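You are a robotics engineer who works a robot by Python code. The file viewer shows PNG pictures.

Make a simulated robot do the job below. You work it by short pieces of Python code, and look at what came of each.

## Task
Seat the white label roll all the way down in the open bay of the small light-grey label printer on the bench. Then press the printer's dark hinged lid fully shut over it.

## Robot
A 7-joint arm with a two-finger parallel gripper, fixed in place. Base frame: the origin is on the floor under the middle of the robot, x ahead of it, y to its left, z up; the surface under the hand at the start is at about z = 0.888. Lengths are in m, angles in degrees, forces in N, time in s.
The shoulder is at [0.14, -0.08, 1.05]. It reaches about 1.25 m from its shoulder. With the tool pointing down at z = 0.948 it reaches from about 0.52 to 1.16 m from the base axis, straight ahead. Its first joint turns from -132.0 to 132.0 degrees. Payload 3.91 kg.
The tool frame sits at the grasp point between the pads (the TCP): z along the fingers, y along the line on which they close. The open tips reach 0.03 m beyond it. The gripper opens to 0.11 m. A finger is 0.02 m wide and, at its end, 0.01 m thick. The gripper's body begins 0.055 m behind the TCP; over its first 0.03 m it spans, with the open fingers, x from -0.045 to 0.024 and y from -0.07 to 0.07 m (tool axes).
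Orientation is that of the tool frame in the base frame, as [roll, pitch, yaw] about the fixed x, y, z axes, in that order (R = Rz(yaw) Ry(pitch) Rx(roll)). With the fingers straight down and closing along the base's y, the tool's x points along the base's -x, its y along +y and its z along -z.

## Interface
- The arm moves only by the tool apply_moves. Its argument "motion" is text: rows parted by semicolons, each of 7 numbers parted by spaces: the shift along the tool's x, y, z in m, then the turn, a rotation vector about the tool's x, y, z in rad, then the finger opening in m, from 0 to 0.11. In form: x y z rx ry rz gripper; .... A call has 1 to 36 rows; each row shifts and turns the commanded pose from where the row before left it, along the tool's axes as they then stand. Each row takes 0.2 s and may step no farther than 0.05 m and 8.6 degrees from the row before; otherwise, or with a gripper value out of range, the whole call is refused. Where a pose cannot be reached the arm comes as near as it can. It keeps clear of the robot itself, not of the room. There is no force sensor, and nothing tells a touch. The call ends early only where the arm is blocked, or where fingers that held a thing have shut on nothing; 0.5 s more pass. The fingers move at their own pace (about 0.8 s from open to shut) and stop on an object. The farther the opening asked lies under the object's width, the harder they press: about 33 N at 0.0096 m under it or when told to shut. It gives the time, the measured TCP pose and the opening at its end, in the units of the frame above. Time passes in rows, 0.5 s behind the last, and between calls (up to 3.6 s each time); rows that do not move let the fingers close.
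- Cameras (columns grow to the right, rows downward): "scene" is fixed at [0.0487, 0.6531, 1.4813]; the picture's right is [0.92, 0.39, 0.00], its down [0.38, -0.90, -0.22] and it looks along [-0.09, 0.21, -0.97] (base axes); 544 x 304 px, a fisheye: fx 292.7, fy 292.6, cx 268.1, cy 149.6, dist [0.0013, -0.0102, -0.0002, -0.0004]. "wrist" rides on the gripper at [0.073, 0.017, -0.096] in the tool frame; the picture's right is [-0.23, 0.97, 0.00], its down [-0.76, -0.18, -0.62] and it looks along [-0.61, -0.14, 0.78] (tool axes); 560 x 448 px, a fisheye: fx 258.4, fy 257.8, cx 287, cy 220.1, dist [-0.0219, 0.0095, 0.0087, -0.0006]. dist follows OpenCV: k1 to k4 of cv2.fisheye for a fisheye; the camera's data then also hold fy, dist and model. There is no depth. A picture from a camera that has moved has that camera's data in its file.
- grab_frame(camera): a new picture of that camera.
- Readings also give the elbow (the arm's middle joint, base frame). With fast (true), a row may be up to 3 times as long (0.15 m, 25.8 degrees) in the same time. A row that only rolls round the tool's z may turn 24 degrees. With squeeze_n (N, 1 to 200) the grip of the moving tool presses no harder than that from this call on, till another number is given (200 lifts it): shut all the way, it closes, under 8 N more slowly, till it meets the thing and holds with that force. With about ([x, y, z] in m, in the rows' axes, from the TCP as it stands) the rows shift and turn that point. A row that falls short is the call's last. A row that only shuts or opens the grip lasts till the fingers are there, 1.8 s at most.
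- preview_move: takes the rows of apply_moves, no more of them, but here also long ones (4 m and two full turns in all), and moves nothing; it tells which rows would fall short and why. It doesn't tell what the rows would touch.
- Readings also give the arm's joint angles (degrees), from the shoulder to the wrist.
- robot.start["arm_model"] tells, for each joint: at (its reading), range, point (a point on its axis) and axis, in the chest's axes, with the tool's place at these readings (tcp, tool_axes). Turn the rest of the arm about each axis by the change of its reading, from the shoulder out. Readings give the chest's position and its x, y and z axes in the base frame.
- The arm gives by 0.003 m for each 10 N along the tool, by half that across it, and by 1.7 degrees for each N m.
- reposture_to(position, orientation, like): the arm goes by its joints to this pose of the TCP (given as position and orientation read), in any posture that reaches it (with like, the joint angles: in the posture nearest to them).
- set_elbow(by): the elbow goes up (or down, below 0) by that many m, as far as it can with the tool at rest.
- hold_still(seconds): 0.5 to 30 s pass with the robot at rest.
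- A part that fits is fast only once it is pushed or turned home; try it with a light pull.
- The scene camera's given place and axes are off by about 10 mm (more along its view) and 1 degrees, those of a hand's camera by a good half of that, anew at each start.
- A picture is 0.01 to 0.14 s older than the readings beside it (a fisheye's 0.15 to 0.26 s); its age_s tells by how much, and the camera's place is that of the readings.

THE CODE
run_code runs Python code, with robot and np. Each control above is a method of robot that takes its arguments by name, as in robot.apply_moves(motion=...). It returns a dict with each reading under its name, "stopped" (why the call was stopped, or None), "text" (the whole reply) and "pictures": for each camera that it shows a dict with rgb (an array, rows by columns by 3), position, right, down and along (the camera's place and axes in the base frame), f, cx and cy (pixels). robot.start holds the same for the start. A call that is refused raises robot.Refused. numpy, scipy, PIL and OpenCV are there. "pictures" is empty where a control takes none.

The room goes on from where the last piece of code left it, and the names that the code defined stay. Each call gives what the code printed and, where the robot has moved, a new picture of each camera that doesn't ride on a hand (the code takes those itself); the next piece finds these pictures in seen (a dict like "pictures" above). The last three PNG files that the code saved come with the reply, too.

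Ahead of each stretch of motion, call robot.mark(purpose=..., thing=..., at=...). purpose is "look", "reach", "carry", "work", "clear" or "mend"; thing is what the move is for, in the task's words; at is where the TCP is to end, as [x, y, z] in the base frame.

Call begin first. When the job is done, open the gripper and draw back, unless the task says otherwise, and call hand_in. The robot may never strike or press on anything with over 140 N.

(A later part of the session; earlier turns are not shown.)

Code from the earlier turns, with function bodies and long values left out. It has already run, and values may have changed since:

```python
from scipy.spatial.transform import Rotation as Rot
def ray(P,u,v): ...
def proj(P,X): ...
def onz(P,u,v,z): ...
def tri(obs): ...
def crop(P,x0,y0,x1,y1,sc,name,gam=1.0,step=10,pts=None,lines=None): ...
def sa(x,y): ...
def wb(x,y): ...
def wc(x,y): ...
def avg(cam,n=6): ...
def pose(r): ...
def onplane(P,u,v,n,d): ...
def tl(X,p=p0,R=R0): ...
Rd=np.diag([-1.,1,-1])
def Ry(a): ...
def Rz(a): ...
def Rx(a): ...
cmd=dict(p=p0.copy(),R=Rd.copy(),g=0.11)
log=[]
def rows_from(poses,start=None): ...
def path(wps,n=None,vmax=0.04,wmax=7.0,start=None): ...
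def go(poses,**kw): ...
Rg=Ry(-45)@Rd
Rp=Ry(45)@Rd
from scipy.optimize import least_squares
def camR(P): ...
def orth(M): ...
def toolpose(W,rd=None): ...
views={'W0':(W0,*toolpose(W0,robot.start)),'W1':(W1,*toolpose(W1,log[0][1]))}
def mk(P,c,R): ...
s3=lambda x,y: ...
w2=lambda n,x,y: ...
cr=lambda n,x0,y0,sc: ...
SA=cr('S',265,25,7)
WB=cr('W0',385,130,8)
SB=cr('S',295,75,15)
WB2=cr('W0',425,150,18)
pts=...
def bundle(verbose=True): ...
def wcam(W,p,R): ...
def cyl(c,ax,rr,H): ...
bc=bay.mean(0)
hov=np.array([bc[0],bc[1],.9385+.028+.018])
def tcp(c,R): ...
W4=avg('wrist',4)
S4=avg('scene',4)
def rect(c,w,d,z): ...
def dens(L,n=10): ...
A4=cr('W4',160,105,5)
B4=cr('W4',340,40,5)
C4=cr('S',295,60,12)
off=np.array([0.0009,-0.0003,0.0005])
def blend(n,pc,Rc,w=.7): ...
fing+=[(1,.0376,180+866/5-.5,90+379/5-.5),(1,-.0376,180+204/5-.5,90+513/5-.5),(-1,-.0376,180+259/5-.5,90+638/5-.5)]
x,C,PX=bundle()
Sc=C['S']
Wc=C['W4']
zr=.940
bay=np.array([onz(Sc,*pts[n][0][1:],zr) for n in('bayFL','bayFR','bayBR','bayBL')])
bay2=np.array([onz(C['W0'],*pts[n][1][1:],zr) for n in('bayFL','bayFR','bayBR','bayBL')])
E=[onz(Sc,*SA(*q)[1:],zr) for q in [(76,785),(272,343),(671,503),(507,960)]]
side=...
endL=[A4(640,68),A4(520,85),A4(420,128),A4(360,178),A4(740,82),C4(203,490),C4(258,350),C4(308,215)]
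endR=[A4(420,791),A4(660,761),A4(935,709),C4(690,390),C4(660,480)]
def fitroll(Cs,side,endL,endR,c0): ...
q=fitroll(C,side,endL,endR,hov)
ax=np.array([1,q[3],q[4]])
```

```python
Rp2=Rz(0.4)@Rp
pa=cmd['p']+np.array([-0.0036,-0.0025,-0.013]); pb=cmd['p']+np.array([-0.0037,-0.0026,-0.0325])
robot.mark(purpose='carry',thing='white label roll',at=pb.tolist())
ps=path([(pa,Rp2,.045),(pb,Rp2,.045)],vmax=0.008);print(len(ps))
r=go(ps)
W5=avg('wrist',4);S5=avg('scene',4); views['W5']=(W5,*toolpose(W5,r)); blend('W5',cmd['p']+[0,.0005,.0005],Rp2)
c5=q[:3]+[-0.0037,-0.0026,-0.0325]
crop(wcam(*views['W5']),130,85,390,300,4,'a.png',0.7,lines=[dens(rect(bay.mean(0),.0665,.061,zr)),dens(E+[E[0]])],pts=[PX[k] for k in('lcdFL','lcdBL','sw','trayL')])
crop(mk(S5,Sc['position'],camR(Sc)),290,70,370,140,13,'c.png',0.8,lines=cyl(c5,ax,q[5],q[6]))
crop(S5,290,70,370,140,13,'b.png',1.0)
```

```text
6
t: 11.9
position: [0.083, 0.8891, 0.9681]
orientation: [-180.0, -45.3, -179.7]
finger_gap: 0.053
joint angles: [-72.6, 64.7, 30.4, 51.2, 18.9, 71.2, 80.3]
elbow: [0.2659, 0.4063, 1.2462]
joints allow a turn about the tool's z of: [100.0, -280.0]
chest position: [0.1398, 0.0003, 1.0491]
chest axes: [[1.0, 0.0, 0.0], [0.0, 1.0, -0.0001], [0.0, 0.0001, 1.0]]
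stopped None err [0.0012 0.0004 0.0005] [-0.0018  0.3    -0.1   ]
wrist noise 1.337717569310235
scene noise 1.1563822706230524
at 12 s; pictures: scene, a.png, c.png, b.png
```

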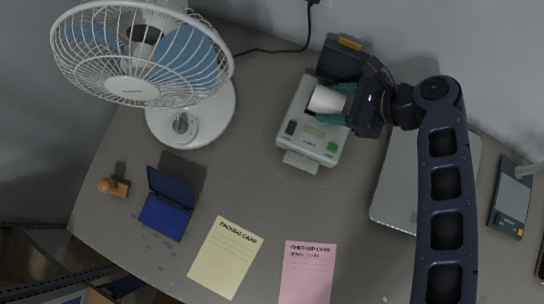

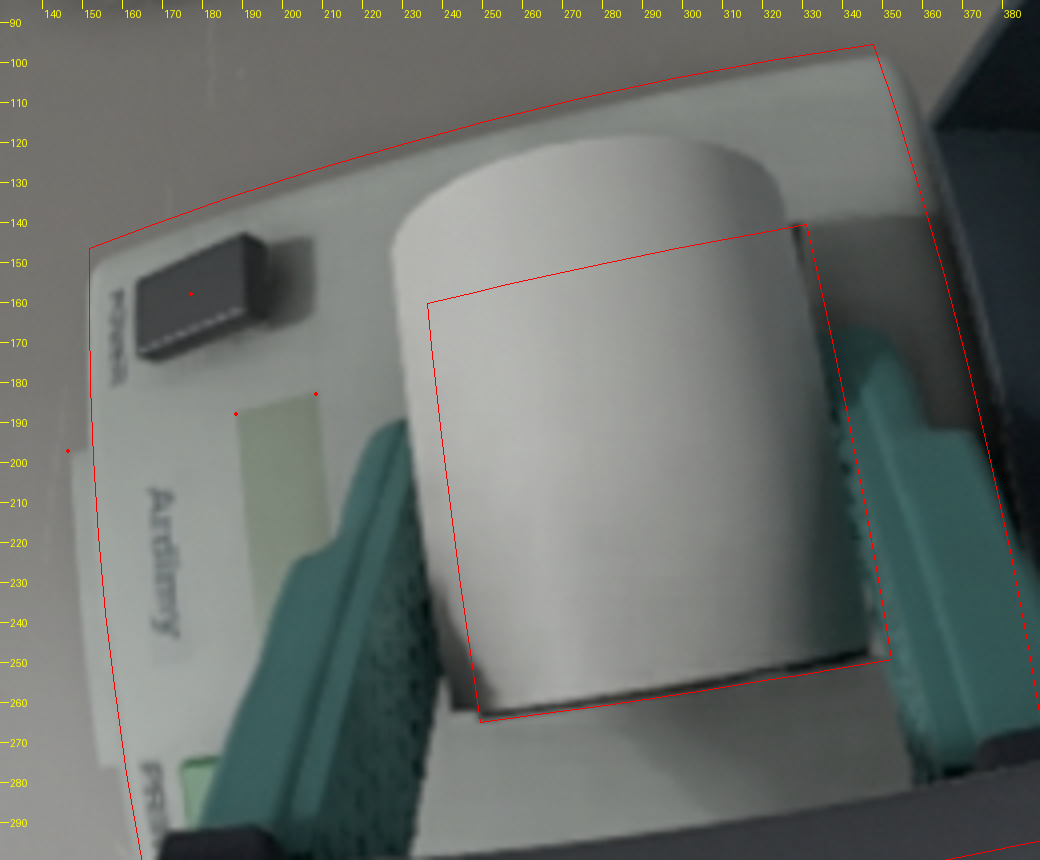

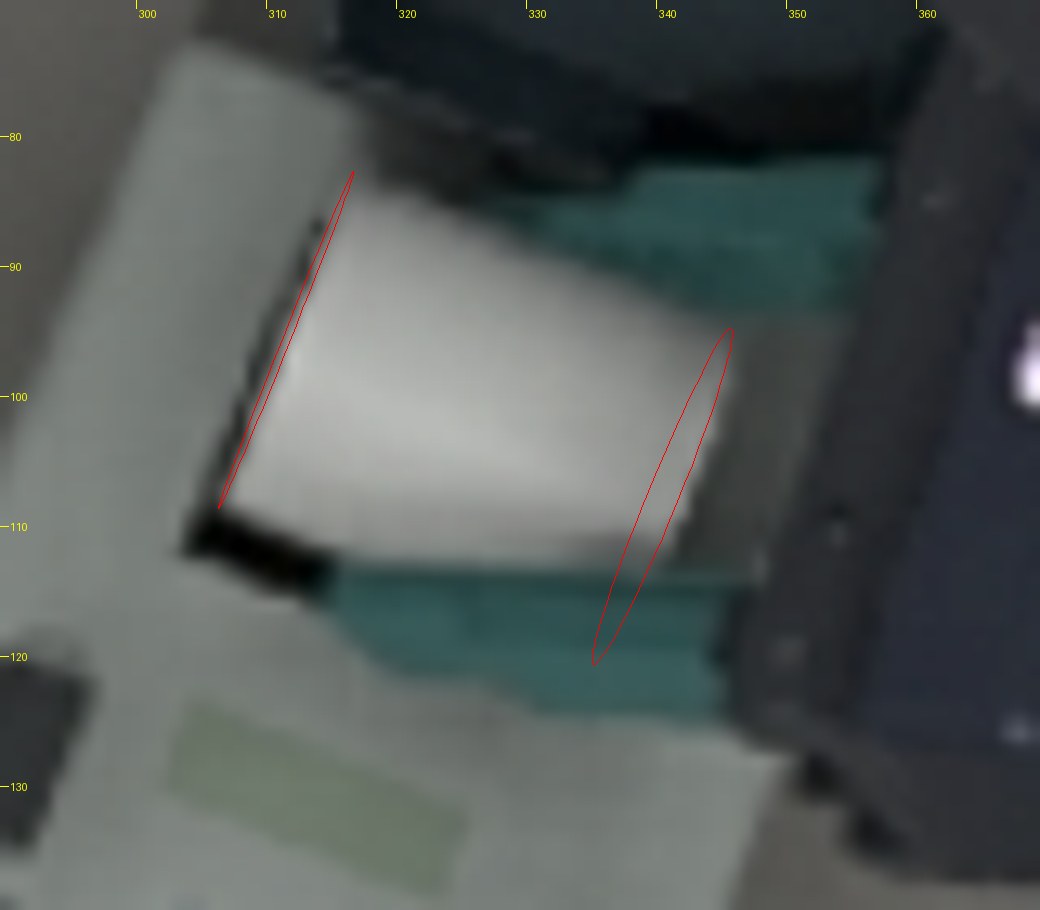

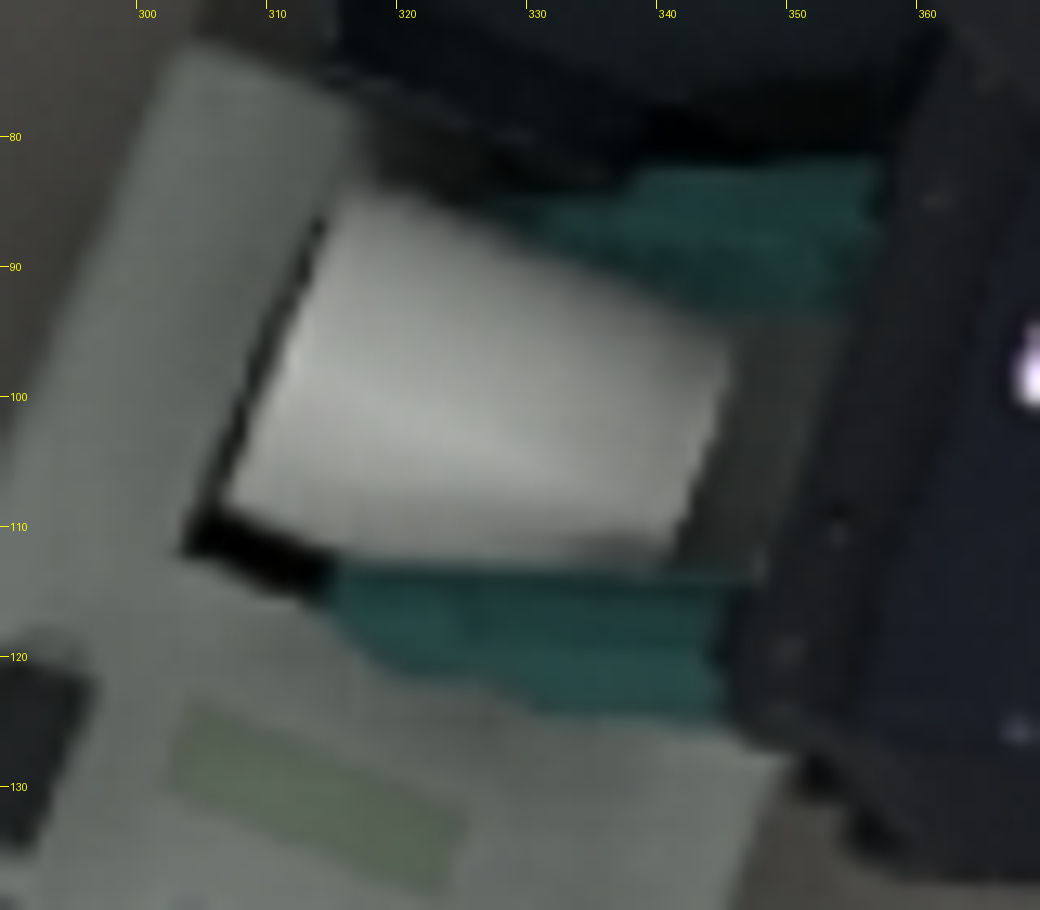

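```python
robot.mark(purpose='clear',thing='white label roll',at=cmd['p'].tolist())
pb=cmd['p']+[-0.0003,0,-0.001]
r=go([(pb,Rp2,.051),(pb,Rp2,.055),(pb,Rp2,.059),(pb,Rp2,.066)])
W6=avg('wrist',4);S6=avg('scene',4); views['W6']=(W6,*toolpose(W6,r)); blend('W6',cmd['p']+[0,.0005,.0005],Rp2)
c6=np.array([.066,.889,.9305])
crop(wcam(*views['W6']),200,115,380,290,6,'a.png',0.7,lines=cyl(c6,ax,.0276,.0612))
crop(mk(S6,Sc['position'],camR(Sc)),290,70,370,140,13,'c.png',0.8,lines=cyl(c6,ax,.0276,.0612))
crop(W6,0,0,560,448,2,'b.png',0.7,step=50)
```

```text
t: 13.4
position: [0.0831, 0.8889, 0.9682]
orientation: [180.0, -45.1, -179.7]
finger_gap: 0.066
joint angles: [-72.7, 64.6, 30.3, 51.3, 18.8, 71.1, 80.4]
elbow: [0.2676, 0.4103, 1.2485]
joints allow a turn about the tool's z of: [100.0, -280.0]
chest position: [0.1398, 0.0002, 1.0491]
chest axes: [[1.0, 0.0, -0.0001], [0.0, 1.0, 0.0], [0.0001, 0.0, 1.0]]
stopped None err [0.0016 0.0002 0.0016] [-0.0006  0.1    -0.1   ]
wrist noise 1.3196122355479603
scene noise 1.1578816189105512
at 13 s; pictures: scene, a.png, c.png, b.png
```

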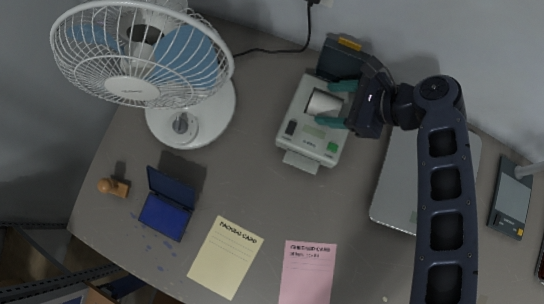

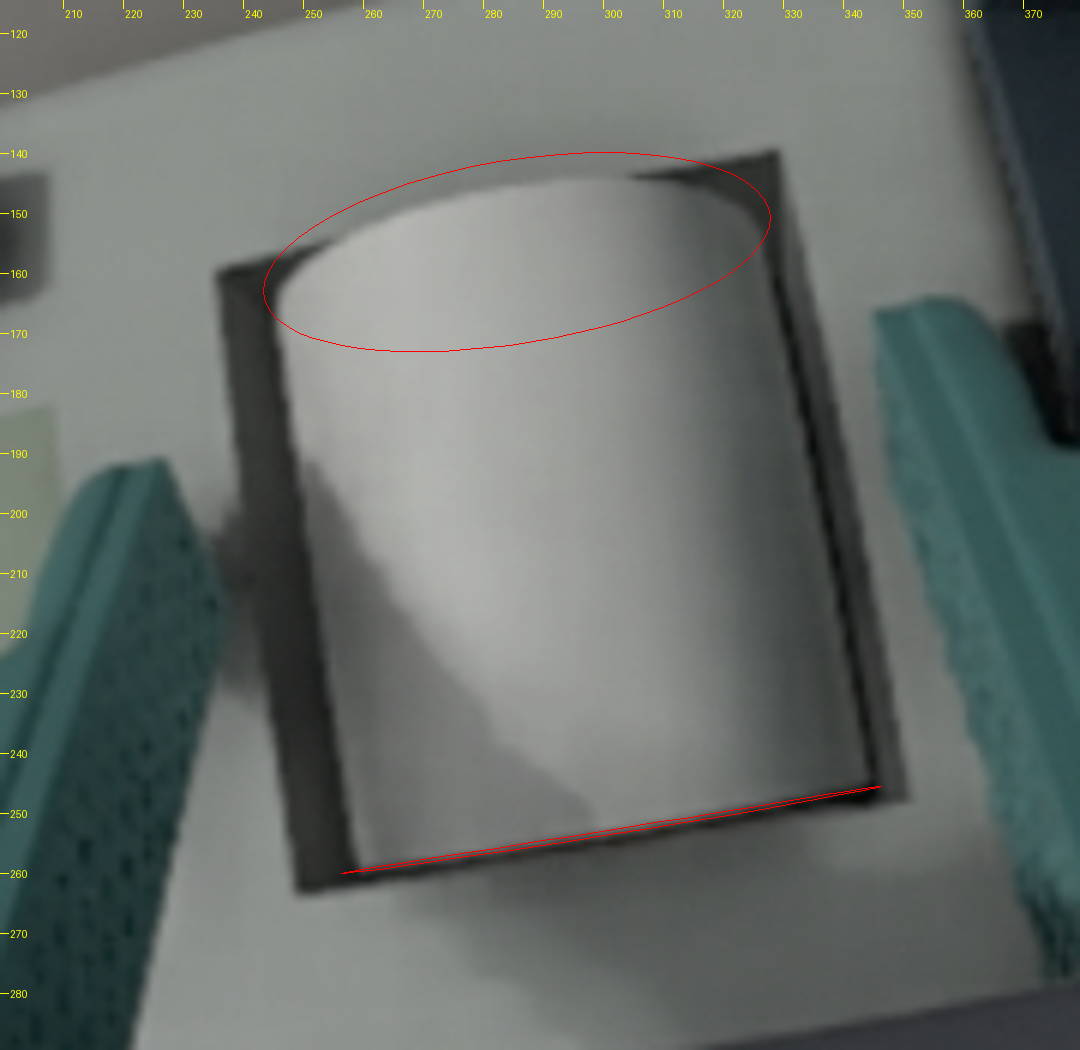

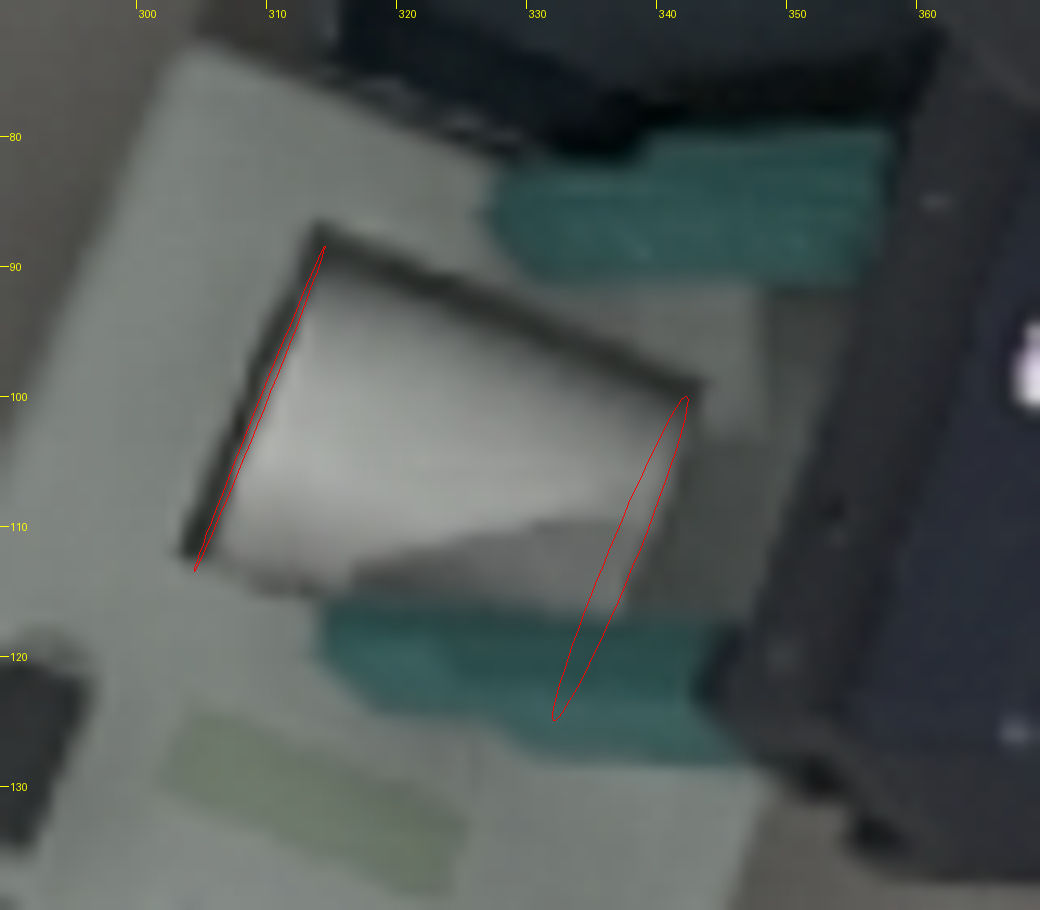

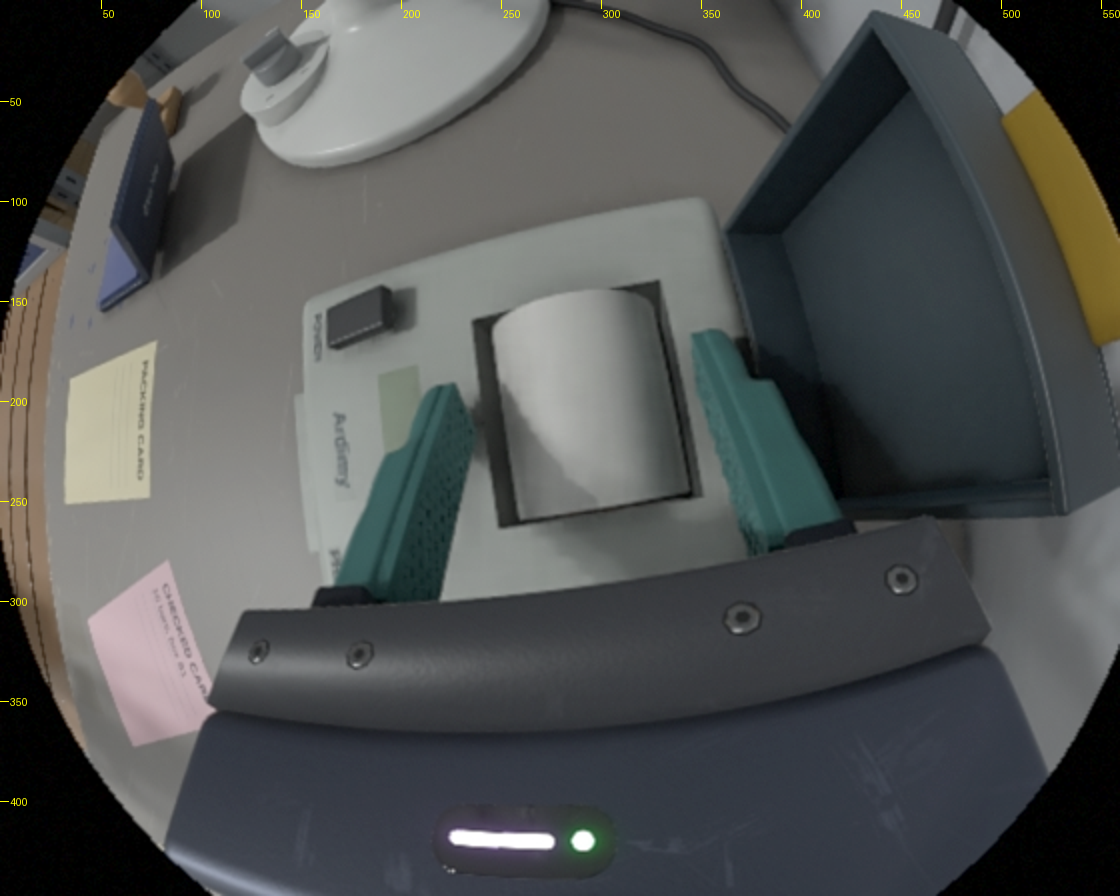

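```python
views.pop('W5',None)
A6=cr('W6',200,115,6)
pts['bayFL'].append(A6(215,270));pts['bayFR'].append(A6(297,897));pts['bayBR'].append(A6(911,801));pts['bayBL'].append(A6(779,149))
for k,uv in dict(y1=(158,341),y2=(150,497),y3=(65,503),y4=(70,381),p1=(167,560),p4=(88,620),p3=(134,746),lidtipL=(874,10),lidtipR=(1066,514),lidhingeL=(723,232),lcdFL=(378,375),lcdBL=(418,365)).items(): pts[k].append(w2('W6',*uv))
pts['inL']=[B4(185,468),w2('W6',780,234)]
pts['tabbaseL']=[B4(590,277),w2('W6',1001,118),SA(510,122)];pts['tabbaseR']=[B4(750,724),w2('W6',1098,345),SA(662,185)]
x,C,PX=bundle();Sc=C['S']
print('wall',[onz(Sc,u/3-.5,v/3-.5,x[12]) for u,v in [(830,110),(940,150),(1120,222),(1300,310)]])
print('socket',[onplane(Sc,u/3,v/3,[0,1,0],1.035) for u,v in [(995,22),(940,8)]])
print('fan edge',[onz(Sc,704/3,200/3,z) for z in(1.1,1.15,1.2)])
q6=fitroll(C,[A6(281,340),A6(320,620),A6(356,850),A6(770,300),A6(820,560),A6(865,770)],[A6(600,177),A6(450,195),A6(340,241),A6(700,188)],[A6(400,866),A6(600,833),A6(820,795)],np.array([.066,.889,.926]))
print('floor',tri([(Sc,*SB(680,468)[1:]),(C['W0'],*WB2(448,517)[1:])]))
```

```text
cost 41.16167146418361 309 wrist [0.0033 0.0003 0.0014] [ 0.3253 -0.1658  0.1989] scene [-0.0024 -0.0006  0.001 ] [-0.6805 -0.2384  0.5216]
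zt cx cy r H fw fz [0.8868 0.2826 0.5181 0.0278 0.0612 0.0096 0.0277] [0.001  0.0017 0.0007 0.0003 0.0004 0.0002 0.0011]
W0 [ 0.001  -0.0001 -0.0002 -0.0007 -0.0002  0.0006]
W1 [-0.0014  0.0001 -0.001   0.0015  0.001   0.0003]
W2 [ 0.     -0.0006  0.0004 -0.0002  0.      0.0001]
W4 [-0.0004  0.0003  0.0002  0.0001 -0.001  -0.001 ]
W6 [ 0.0006  0.0003  0.0007 -0.0008 -0.0001  0.001 ]
y1 [-0.0449  0.6063  0.8872] [0.0009 0.001  0.001 ] [[0.1, -0.7], [-0.2, -0.0], [0.2, 0.2], [-0.6, -0.1]]
y2 [0.0594 0.5987 0.8872] [0.0009 0.0009 0.001 ] [[0.2, 0.0], [0.1, 0.0], [-0.1, -0.3], [-0.1, 0.1]]
y3 [0.0491 0.451  0.8872] [0.0011 0.0013 0.001 ] [[-0.0, 0.0], [0.2, 0.2], [-0.6, -0.2], [0.1, 0.1]]
y4 [-0.0544  0.4589  0.8874] [0.0011 0.0013 0.001 ] [[0.1, 0.2], [-0.2, 0.4], [0.4, 0.2], [0.2, -0.6]]
p1 [0.1004 0.6143 0.8874] [0.0009 0.0009 0.001 ] [[-0.0, -0.1], [-0.2, 0.3], [-0.2, -0.3], [0.4, 0.1]]
p2 [0.2009 0.6455 0.8872] [0.0012 0.0008 0.001 ] [[0.2, 0.2], [-0.6, -0.3], [0.2, 0.1]]
p3 [0.245  0.5038 0.8874] [0.0014 0.0008 0.001 ] [[-0.0, -0.5], [0.0, -0.5], [-0.1, 0.3], [-0.1, 0.1], [-0.2, 0.6]]
p4 [0.1446 0.4735 0.8874] [0.0011 0.001  0.001 ] [[0.4, -0.2], [-0.1, 0.1], [0.4, -0.4], [-0.0, 0.2]]
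crumb [0.3523 0.5694 0.8899] [0.0024 0.0008 0.0016] [[-0.0, 0.2], [0.2, -0.1], [0.0, 0.0]]
bayFL [0.0324 0.8576 0.9397] [0.0009 0.0007 0.0013] [[-0.2, -0.1], [-0.1, 0.2], [0.0, 0.0]]
bayFR [0.0993 0.8585 0.9413] [0.0008 0.0007 0.0015] [[0.2, -0.1], [-0.5, 0.3], [0.0, -0.1]]
bayBR [0.0992 0.9191 0.9399] [0.0008 0.0007 0.0018] [[-0.0, -0.0], [0.1, -0.1], [-0.0, 0.0]]
bayBL [0.0322 0.9185 0.94  ] [0.0009 0.0007 0.0015] [[0.1, 0.2], [0.7, -0.3], [-0.1, 0.1]]
bodyBR [0.1293 0.9423 0.9376] [0.0016 0.002  0.003 ] [[0.0, -0.1], [-0.1, 0.0]]
lidtipR [0.1097 0.9643 1.03  ] [0.0009 0.0011 0.0014] [[0.5, -0.3], [-0.6, 0.3], [0.1, -0.1], [-0.1, -0.0]]
lidtopR [0.1093 0.9885 1.0221] [0.001  0.0017 0.002 ] [[-0.1, 0.1], [-0.1, -0.0], [0.1, -0.0]]
lidhingeR [0.1096 0.9444 0.9452] [0.0015 0.002  0.0029] [[-0.0, 0.1], [0.2, -0.0]]
tabR [0.0867 0.9893 1.0362] [0.001  0.0015 0.0016] [[0.1, -0.6], [-0.6, 0.0], [-0.0, -0.0]]
tare [0.4381 0.7589 0.913 ] [0.0027 0.0015 0.0019] [[0.1, 0.3], [0.2, -0.1]]
disp [0.3557 0.7571 0.9114] [0.0021 0.0014 0.0017] [[-0.1, -0.3], [-0.2, 0.1]]
lidtipL [0.0212 0.9637 1.0306] [0.0013 0.001  0.0013] [[-0.1, -0.4], [0.0, 0.3], [-0.1, -0.2]]
lidtopL [0.0217 0.9848 1.026 ] [0.0015 0.0014 0.0018] [[-0.2, 0.4], [0.1, -0.0]]
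tabL [0.0427 0.9884 1.0355] [0.0016 0.002  0.0022] [[-0.4, 0.8], [0.2, -0.0]]
lidhingeL [0.0241 0.94   0.9502] [0.0013 0.0008 0.0024] [[-0.3, -0.3], [-0.2, 0.6], [0.2, -0.3]]
lcdFL [0.0435 0.822  0.9406] [0.0008 0.0007 0.0012] [[-0.0, 0.3], [0.1, 0.1], [0.3, -0.0], [-0.1, -0.1]]
lcdBL [0.0434 0.8373 0.9401] [0.0008 0.0007 0.0012] [[0.0, -0.1], [0.0, 0.1], [0.1, -0.3], [-0.1, -0.0]]
sw [0.0212 0.8167 0.9453] [0.0008 0.0007 0.0012] [[-0.1, -0.1], [-0.1, 0.1], [0.1, -0.1]]
trayL [0.0301 0.7574 0.9087] [0.0009 0.001  0.0016] [[0.1, 0.1], [0.0, -0.0]]
trayR [0.1015 0.7573 0.9078] [0.0009 0.0011 0.0017] [[-0.4, -0.2], [0.0, 0.2]]
scr1 [0.1143 0.9169 1.0621] [0.0011 0.0007 0.0024] [[-0.4, -0.0], [0.0, 0.0]]
scr2 [0.1142 0.8674 1.0626] [0.0009 0.0009 0.0013] [[0.2, 0.0], [-0.0, -0.0]]
scr3 [0.1145 0.8463 1.062 ] [0.0009 0.0011 0.0012] [[0.5, 0.1], [-0.0, -0.1]]
inL [0.0224 0.961  0.9398] [0.0031 0.0022 0.0066] [[-0.3, -0.2], [0.3, 0.2]]
tabbaseL [0.0439 0.9824 1.0263] [0.0012 0.0013 0.0014] [[0.0, -0.3], [-0.0, 0.2], [0.2, 0.3]]
tabbaseR [0.0871 0.9818 1.0277] [0.0009 0.0014 0.0015] [[0.0, -0.0], [0.0, 0.0], [-0.1, 0.1]]
wall [array([-0.0989,  1.0349,  0.8868]), array([-0.0049,  1.0357,  0.8868]), array([0.1489, 1.0391, 0.8868]), array([0.3187, 1.0394, 0.8868])]
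socket [array([0.0098, 1.035 , 1.0548]), array([-0.0262,  1.035 ,  1.049 ])]
fan edge [array([-0.0819,  0.8236,  1.1   ]), array([-0.0652,  0.8012,  1.15  ]), array([-0.0484,  0.7788,  1.2   ])]
[ 0.0664  0.8882  0.9242  0.0106 -0.0013  0.0272  0.0619] [-1.7  1.1  1.1 -0.1 -0.1 -0.2 -0.4 -0.3 -1.4  0.7  0.1  0.8 -0.5  0.2
 -0.5  0.2 -0.3]
floor (array([0.0998, 0.9193, 0.8981]), [array([-0. ,  0.4]), array([ 0.3, -0.1])])
at 13 s; pictures: none, as the robot has not moved
```

```python
def K(pt,beta,g):
    R=Rz(0.4)@Ry(beta)@Rd; return (np.array(pt)-R@np.array([-0.0096,g/2,0.0285]),R,g)
print(cmd['p']+cmd['R']@np.array([-0.0096,.033,0.0285]))
wps=[K((.067,.923,.995),39,.070),K((.065,.950,1.047),31,.088),K((.063,.990,1.054),26,.09),K((.063,1.000,1.039),25,.09),K((.063,1.000,1.018),25,.09)]
ps=path(wps,vmax=0.018);print(len(ps))
for p,R,g in ps: print(p+R@np.array([-0.0096,g/2,0.0285]),round(g,3))
print(robot.preview_move(motion=rows_from(ps))['text'])
robot.mark(purpose='reach',thing="printer's dark hinged lid",at=wps[-1][0].tolist())
r=go(ps)
W7=avg('wrist',3);S7=avg('scene',3)
crop(W7,0,0,560,448,2,'a.png',0.7,step=50)
crop(S7,265,0,425,185,5,'b.png',0.7)
```

```text
[0.0679 0.9216 0.9397]
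14
[0.0679 0.9216 0.9426] 0.066
[0.0679 0.9217 0.9512] 0.067
[0.0677 0.922  0.9656] 0.068
[0.0674 0.9225 0.9825] 0.069
[0.0669 0.9239 0.9993] 0.071
[0.0664 0.9299 1.0186] 0.077
[0.0657 0.9392 1.0366] 0.083
[0.065  0.9502 1.0471] 0.088
[0.0638 0.9665 1.0515] 0.089
[0.063  0.9861 1.0539] 0.09
[0.0629 0.9987 1.0444] 0.09
[0.063  1.     1.0301] 0.09
[0.063  1.     1.0211] 0.09
[0.063 1.    1.018] 0.09
would fall short: row 11 (row 11: the arm is stretched; short by 0.017 m and 1.0 degrees; no clear posture reaches the last pose from here; it does with the tool turned by [27.0, 0.0, -13.0] degrees about the base axes)
t: 16.4
position: [0.0677, 0.9389, 1.0844]
orientation: [180.0, -26.5, -179.8]
finger_gap: 0.0883
joint angles: [-87.0, 73.2, 21.3, 10.7, 6.2, 95.9, 93.6]
elbow: [0.1539, 0.4511, 1.1676]
out of reach, approached as far as the arm can: row 11 (row 11: the arm is stretched; short by 0.016 m and 1.0 degrees)
joints allow a turn about the tool's z of: [80.0, -260.0]
chest position: [0.1398, 0.0003, 1.0491]
chest axes: [[1.0, 0.0, 0.0], [0.0, 1.0, -0.0001], [0.0, 0.0001, 1.0]]
stopped None err [ 0.001  -0.0161  0.0365] [-0.0079  1.5    -0.2   ]
wrist noise 1.8267661245336002
scene noise 1.15785551411654
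at 16 s; pictures: scene, a.png, b.png
```

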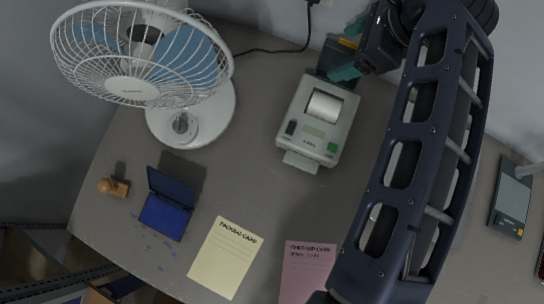

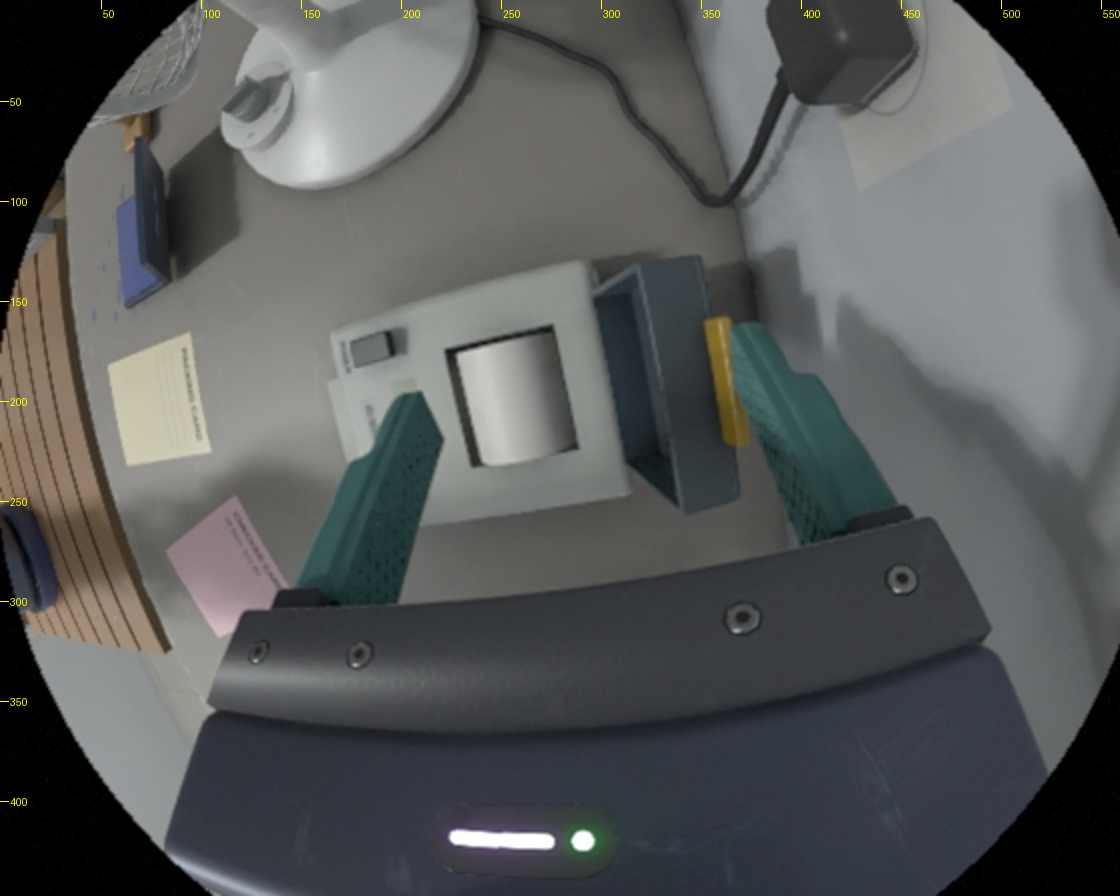

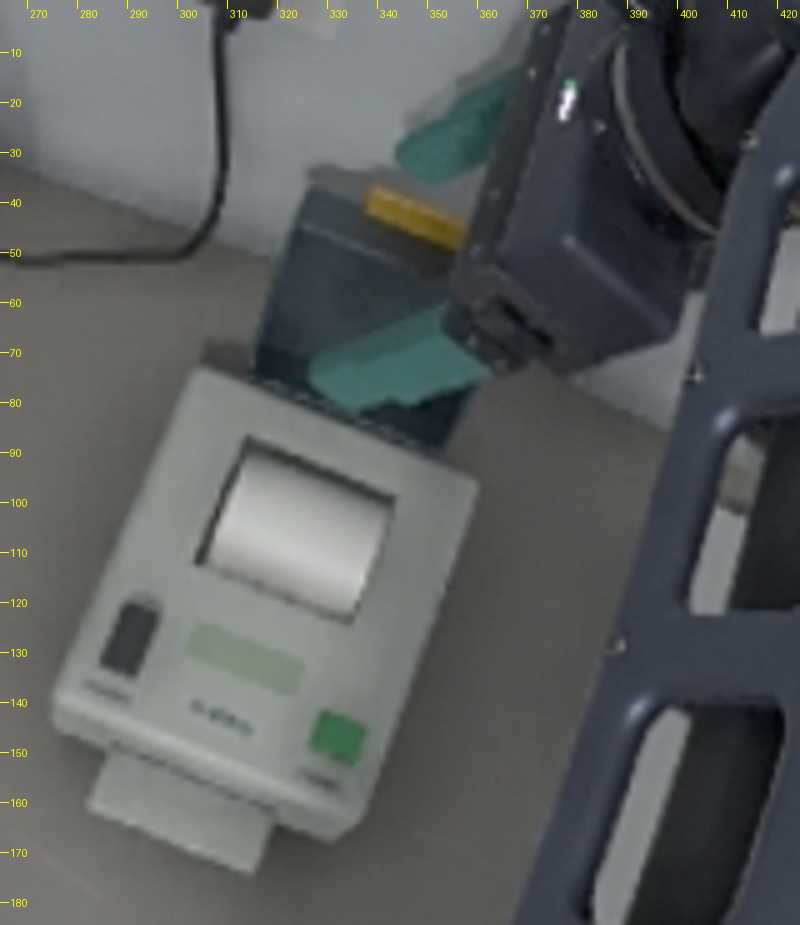

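```python
p10,R10,g10=ps[9]; print(p10,Rot.from_matrix(R10).as_euler('xyz',degrees=True),toolpose(W7,r)[0])
cmd.update(p=p10.copy(),R=R10,g=0.0883)
print(robot.preview_move(motion='0 0 0 0 0 0 0.0883')['text'])
for d in (0.002,0.005,0.01,0.02): print(d,robot.preview_move(motion='0 %f 0 0 0 0 0.0883'%d)['text'][:110])
def K(pt,beta,a,g=0.0883):
    R=Rz(0.4)@Rx(a)@Ry(beta)@Rd; return (np.array(pt)-R@np.array([-0.0096,g/2,0.0285]),R,g)
wps=[K((.063,1.000,1.047),25,9),K((.063,1.003,1.034),25,12),K((.063,1.003,1.018),25,12)]
psA=path(wps,vmax=0.014,wmax=5)
for p,R,g in psA: print(p+R@np.array([-0.0096,g/2,0.0285]),np.linalg.norm(p-R[:,2]*.205-[.14,-.08,1.049]))
print(robot.preview_move(motion=rows_from(psA))['text'])
Hy,Hz=0.942,0.942
def face(th,s,d=0.0255):
    t=np.radians(th); return (.065,Hy-s*np.cos(t)+d*np.sin(t),Hz+s*np.sin(t)+d*np.cos(t))
sw=[K((.064,.988,1.019),25,11),K(face(90,.082),25,7),K(face(70,.081),25,3),K(face(50,.080),25,0),K(face(30,.079),25,0),K(face(15,.079),25,0),K(face(5,.079),25,0)]
st=dict(p=psA[-1][0],R=psA[-1][1],g=.0883)
psB=path(sw,vmax=0.012,start=st);print(len(psB))
for p,R,g in psB: print(p+R@np.array([-0.0096,g/2,0.0285]),p+R@np.array([-0.0096,-g/2,0.0285]))
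print(robot.preview_move(motion=rows_from(psA+psB))['text'])
```

```text
[0.0675 0.9413 1.0837] [-180.      -26.5857 -179.6   ] [0.0678 0.9395 1.0853]
every row is in reach
0.002 every row is in reach
0.005 would fall short: row 1 (row 1: the arm is stretched; short by 0.005 m and 0.0 degrees; no clear posture reach
0.01 would fall short: row 1 (row 1: the arm is stretched; short by 0.01 m and 0.0 degrees; no clear posture reache
0.02 would fall short: row 1 (row 1: the arm is stretched; short by 0.02 m and 0.0 degrees; no clear posture reache
[0.0629 0.9872 1.0538] 1.0436769845733922
[0.0629 0.9922 1.0527] 1.0387602811319492
[0.0629 0.9985 1.0487] 1.0282667311045033
[0.063  1.0023 1.0389] 1.017239142464912
[0.063  1.003  1.0276] 1.0118961272292881
[0.063  1.003  1.0204] 1.0106439141556827
[0.063 1.003 1.018] 1.0102365733865843
every row is in reach
15
[0.0632 1.0008 1.0179] [0.0638 0.9143 0.9998]
[0.0636 0.9941 1.0183] [0.0642 0.9076 1.0008]
[0.0643 0.9833 1.0196] [0.0649 0.8964 1.0041]
[0.065  0.9706 1.0234] [0.0656 0.8831 1.0117]
[0.065  0.9574 1.0258] [0.0656 0.8695 1.0171]
[0.065  0.9438 1.0271] [0.0656 0.8557 1.0213]
[0.065  0.9302 1.0256] [0.0656 0.8419 1.0223]
[0.065  0.9165 1.0219] [0.0656 0.8282 1.0208]
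[0.065  0.9043 1.0173] [0.0656 0.816  1.0173]
[0.065  0.8934 1.0097] [0.0656 0.8051 1.0097]
[0.065  0.8837 1.0011] [0.0656 0.7954 1.0011]
[0.065  0.8751 0.9911] [0.0656 0.7868 0.9911]
[0.065  0.8693 0.9821] [0.0656 0.781  0.9821]
[0.065  0.8664 0.9763] [0.0656 0.7781 0.9763]
[0.065  0.8655 0.9743] [0.0656 0.7772 0.9743]
every row is in reach
at 16 s; pictures: scene
```

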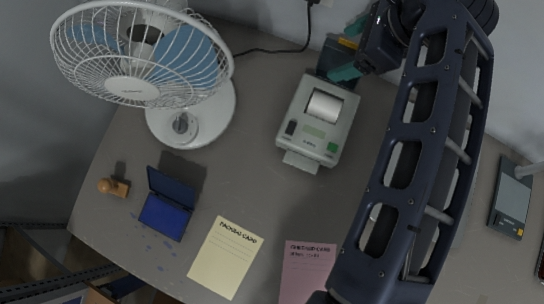

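```python
robot.mark(purpose='reach',thing="printer's dark hinged lid",at=psA[-1][0].tolist())
r=go(psA)
W8=avg('wrist',3);S8=avg('scene',3)
crop(W8,0,0,560,448,2,'a.png',0.7,step=50)
crop(S8,265,0,425,185,5,'b.png',0.7)
```

```text
t: 18.1
position: [0.0677, 0.9525, 1.0396]
orientation: [166.9, -24.4, -174.0]
finger_gap: 0.0883
joint angles: [-82.0, 62.7, 22.5, 39.1, 5.5, 68.3, 85.8]
elbow: [0.1925, 0.4172, 1.2608]
joints allow a turn about the tool's z of: [90.0, -270.0]
chest position: [0.1398, 0.0003, 1.0491]
chest axes: [[1.0, 0.0, 0.0], [0.0, 1.0, -0.0001], [0.0, 0.0001, 1.0]]
stopped None err [ 0.001  -0.0011  0.0015] [-0.0879 -0.0268  0.1034]
wrist noise 2.48832001653013
scene noise 1.157731677709766
at 18 s; pictures: scene, a.png, b.png
```

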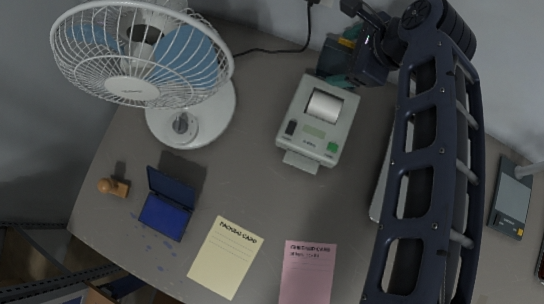

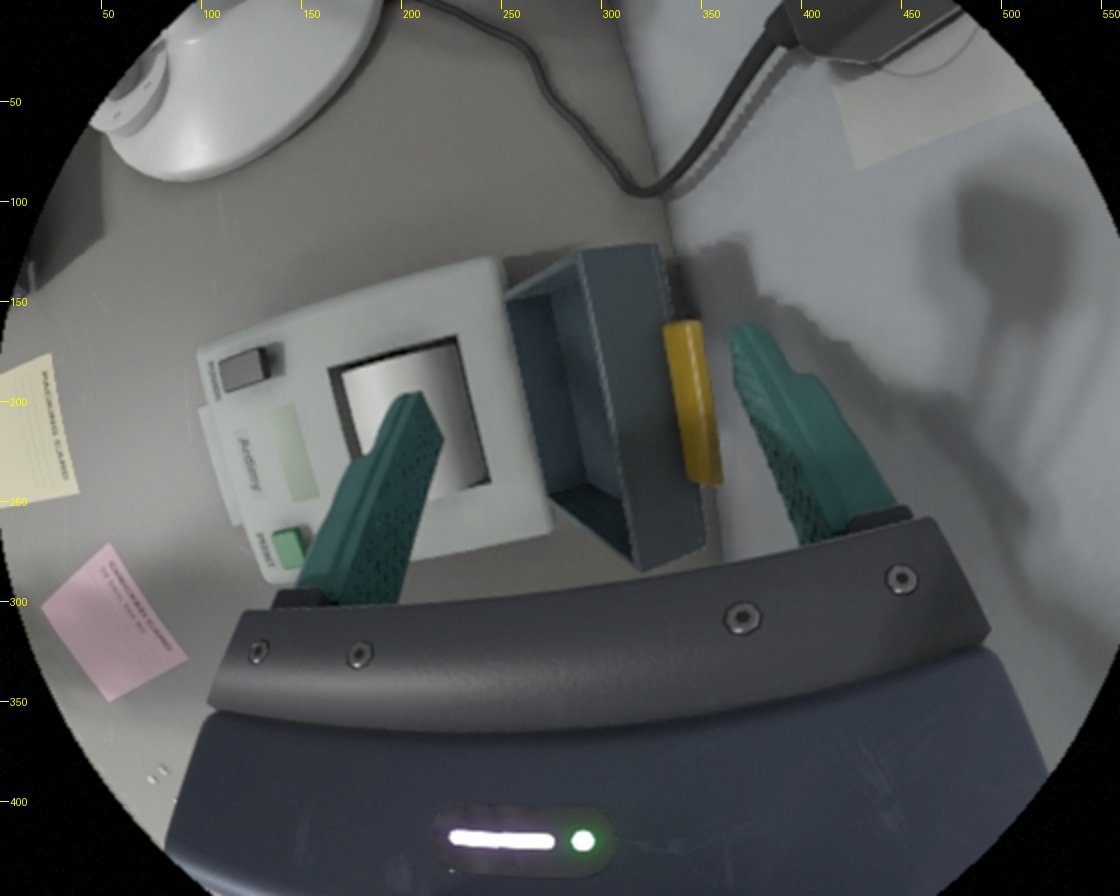

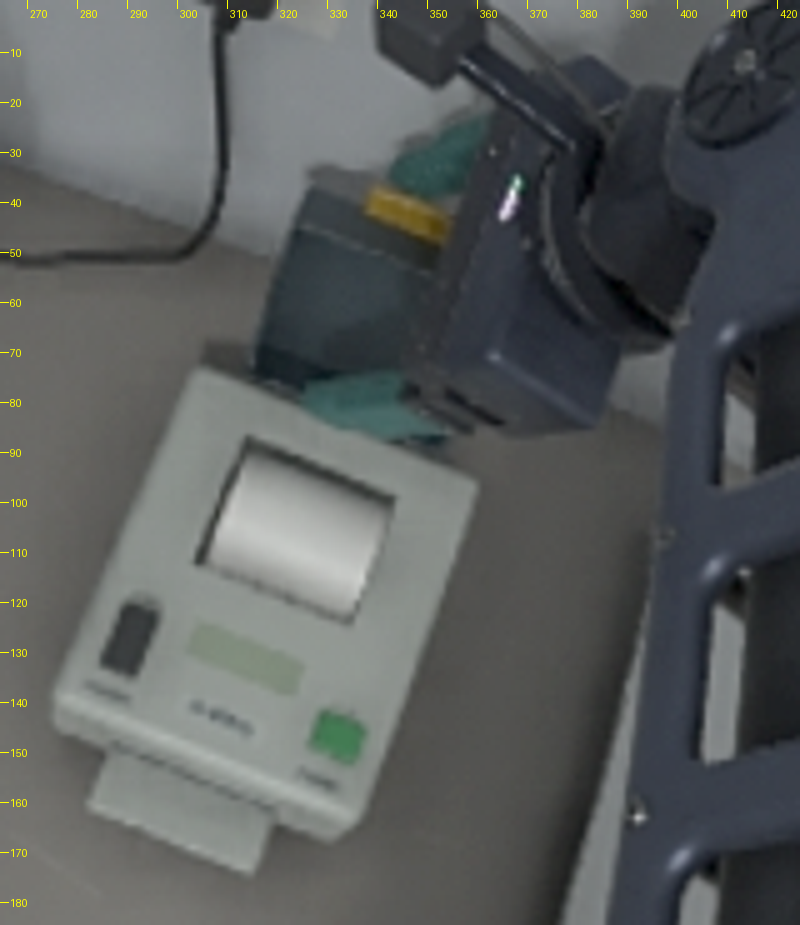

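```python
psB=path(sw,vmax=0.012)
t=robot.preview_move(motion=rows_from(psB))['text'];print(t);assert 'every row' in t
robot.mark(purpose='work',thing="printer's dark hinged lid",at=K((.065,.864,.962),25,0)[0].tolist())
r=go(psB)
W9=avg('wrist',3);S9=avg('scene',3)
crop(W9,0,0,560,448,2,'a.png',0.7,step=50)
crop(S9,265,45,405,185,6,'b.png',0.7)
```

```text
every row is in reach
t: 21.5
position: [0.0688, 0.8212, 1.0036]
orientation: [179.9, -24.7, -179.7]
finger_gap: 0.0883
joint angles: [-76.9, 50.5, 22.8, 67.9, 8.3, 63.5, 87.6]
elbow: [0.2249, 0.3525, 1.3617]
joints allow a turn about the tool's z of: [100.0, -290.0]
chest position: [0.1398, 0.0003, 1.0491]
chest axes: [[1.0, 0.0, 0.0], [0.0, 1.0, -0.0001], [0.0, 0.0001, 1.0]]
stopped None err [ 0.0001 -0.0002 -0.0006] [ 0.0926 -0.2994 -0.142 ]
wrist noise 1.1770300635432784
scene noise 1.1584768894197224
at 21 s; pictures: scene, a.png, b.png
```

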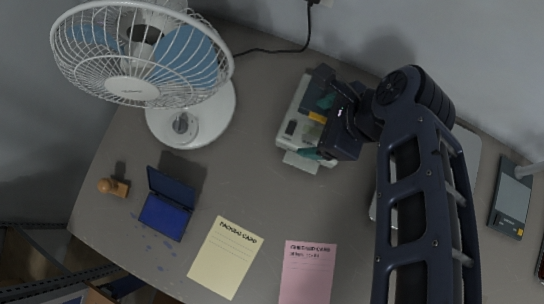

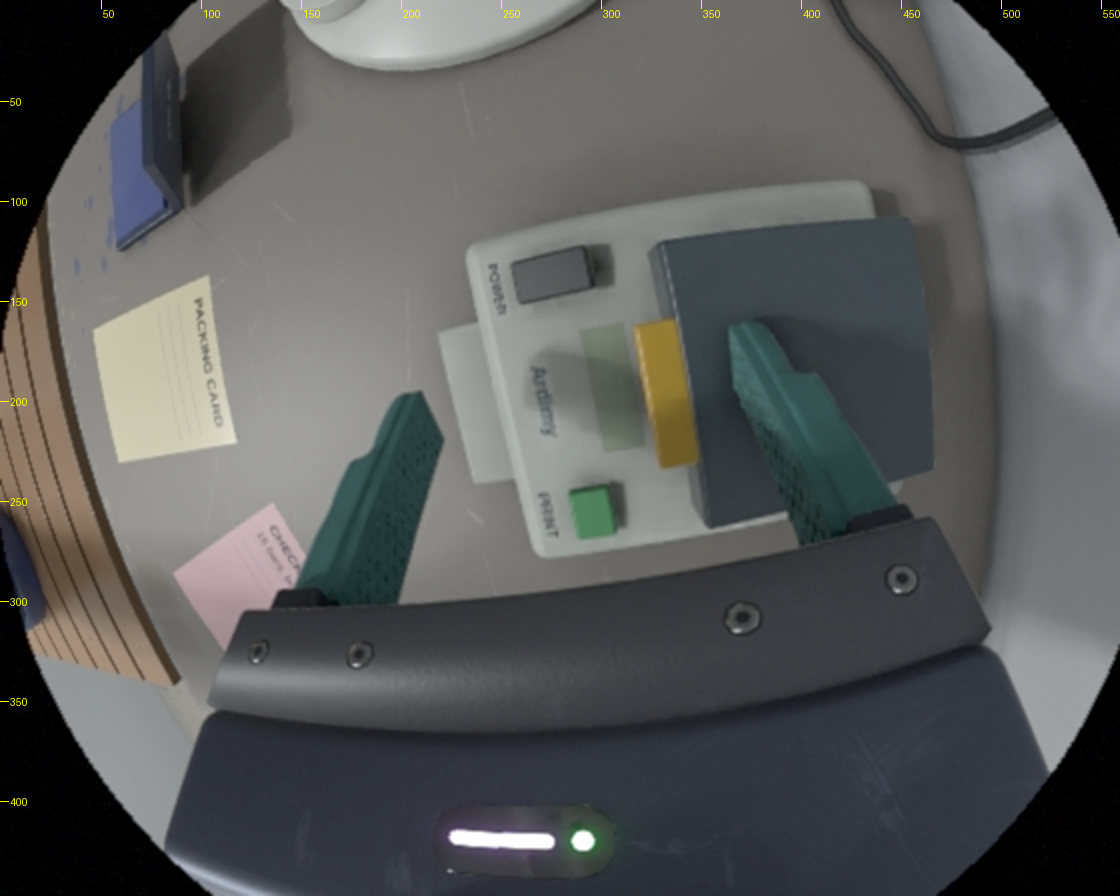

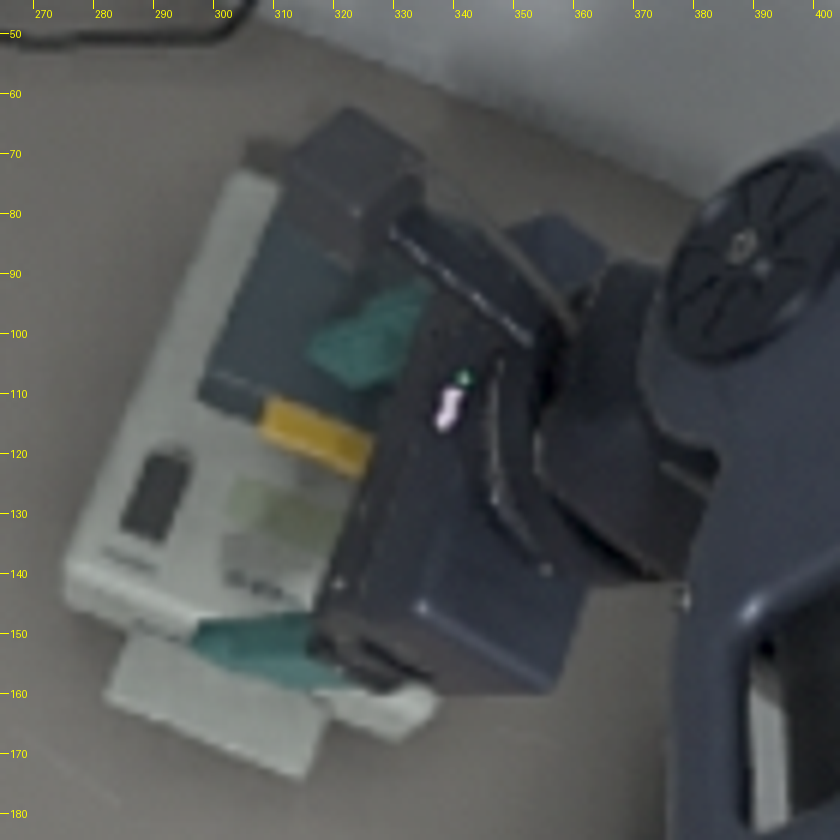

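```python
def locate(W,p,R,obs):
    def cam(e): return wcam(W,p+e[:3],Rot.from_rotvec(e[3:]).as_matrix()@R)
    def res(e): 
        P=cam(e);return np.r_[e/([.0015]*3+[.004]*3),np.concatenate([(proj(P,PX[k])[0]-[u/2-.5,v/2-.5])/.5 for k,(u,v) in obs.items()])]
    s=least_squares(res,np.zeros(6),x_scale=.001);print('loc',s.x,np.round(s.fun[6:],1));return cam(s.x)
P9=locate(W9,cmd['p'],cmd['R'],dict(lcdFL=(579,330),lcdBL=(623,322),y1=(209,275),y2=(237,443),y3=(119,463),y4=(93,329),p1=(273,502),p4=(173,574),trayL=(438,332),trayR=(475,484)))
print('lid top FL',tri([(P9,660/2-.5,241/2-.5),(Sc,265+205/6-.5,45+372/6-.5)]))
print('tab FL',tri([(P9,635/2-.5,324/2-.5),(Sc,265+262/6-.5,45+432/6-.5)]))
for z in(.964,.967,.970,.973): 
    L=[onz(P9,u/2-.5,v/2-.5,z) for u,v in[(660,241),(709,528),(909,216),(935,469)]];print(z,L,L[1][0]-L[0][0],L[3][0]-L[2][0])
crop(W9,305,90,480,280,6,'a.png',0.6)
```

```text
loc [ 0.0009  0.0006  0.0014 -0.0002  0.0009  0.0005] [ 1.6  0.8  0.3  0.5  0.   0.5 -0.6 -0.4 -0.1 -1.2  0.5  1.7 -0.4  0.7
  0.6 -0.1 -1.2 -1.7 -0.9 -0.5]
lid top FL (array([0.0211, 0.8531, 0.9691]), [array([-0. ,  0.4]), array([-0.1, -0.1])])
tab FL (array([0.0445, 0.8411, 0.9712]), [array([0.2, 0.7]), array([-0.2, -0.1])])
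0.964 [array([0.0202, 0.8537, 0.964 ]), array([0.1145, 0.8541, 0.964 ]), array([0.0207, 0.9411, 0.964 ]), array([0.11  , 0.9422, 0.964 ])] 0.09431795422027188 0.08935678536591755
0.967 [array([0.0206, 0.8534, 0.967 ]), array([0.1131, 0.8538, 0.967 ]), array([0.0211, 0.9392, 0.967 ]), array([0.1087, 0.9403, 0.967 ])] 0.09253724759811359 0.08766974475152658
0.97 [array([0.0209, 0.8531, 0.97  ]), array([0.1117, 0.8536, 0.97  ]), array([0.0214, 0.9373, 0.97  ]), array([0.1074, 0.9383, 0.97  ])] 0.09075654097595529 0.08598270413713563
0.973 [array([0.0213, 0.8529, 0.973 ]), array([0.1103, 0.8533, 0.973 ]), array([0.0218, 0.9354, 0.973 ]), array([0.1061, 0.9364, 0.973 ])] 0.08897583435379701 0.08429566352274466
at 21 s; pictures: a.png
```

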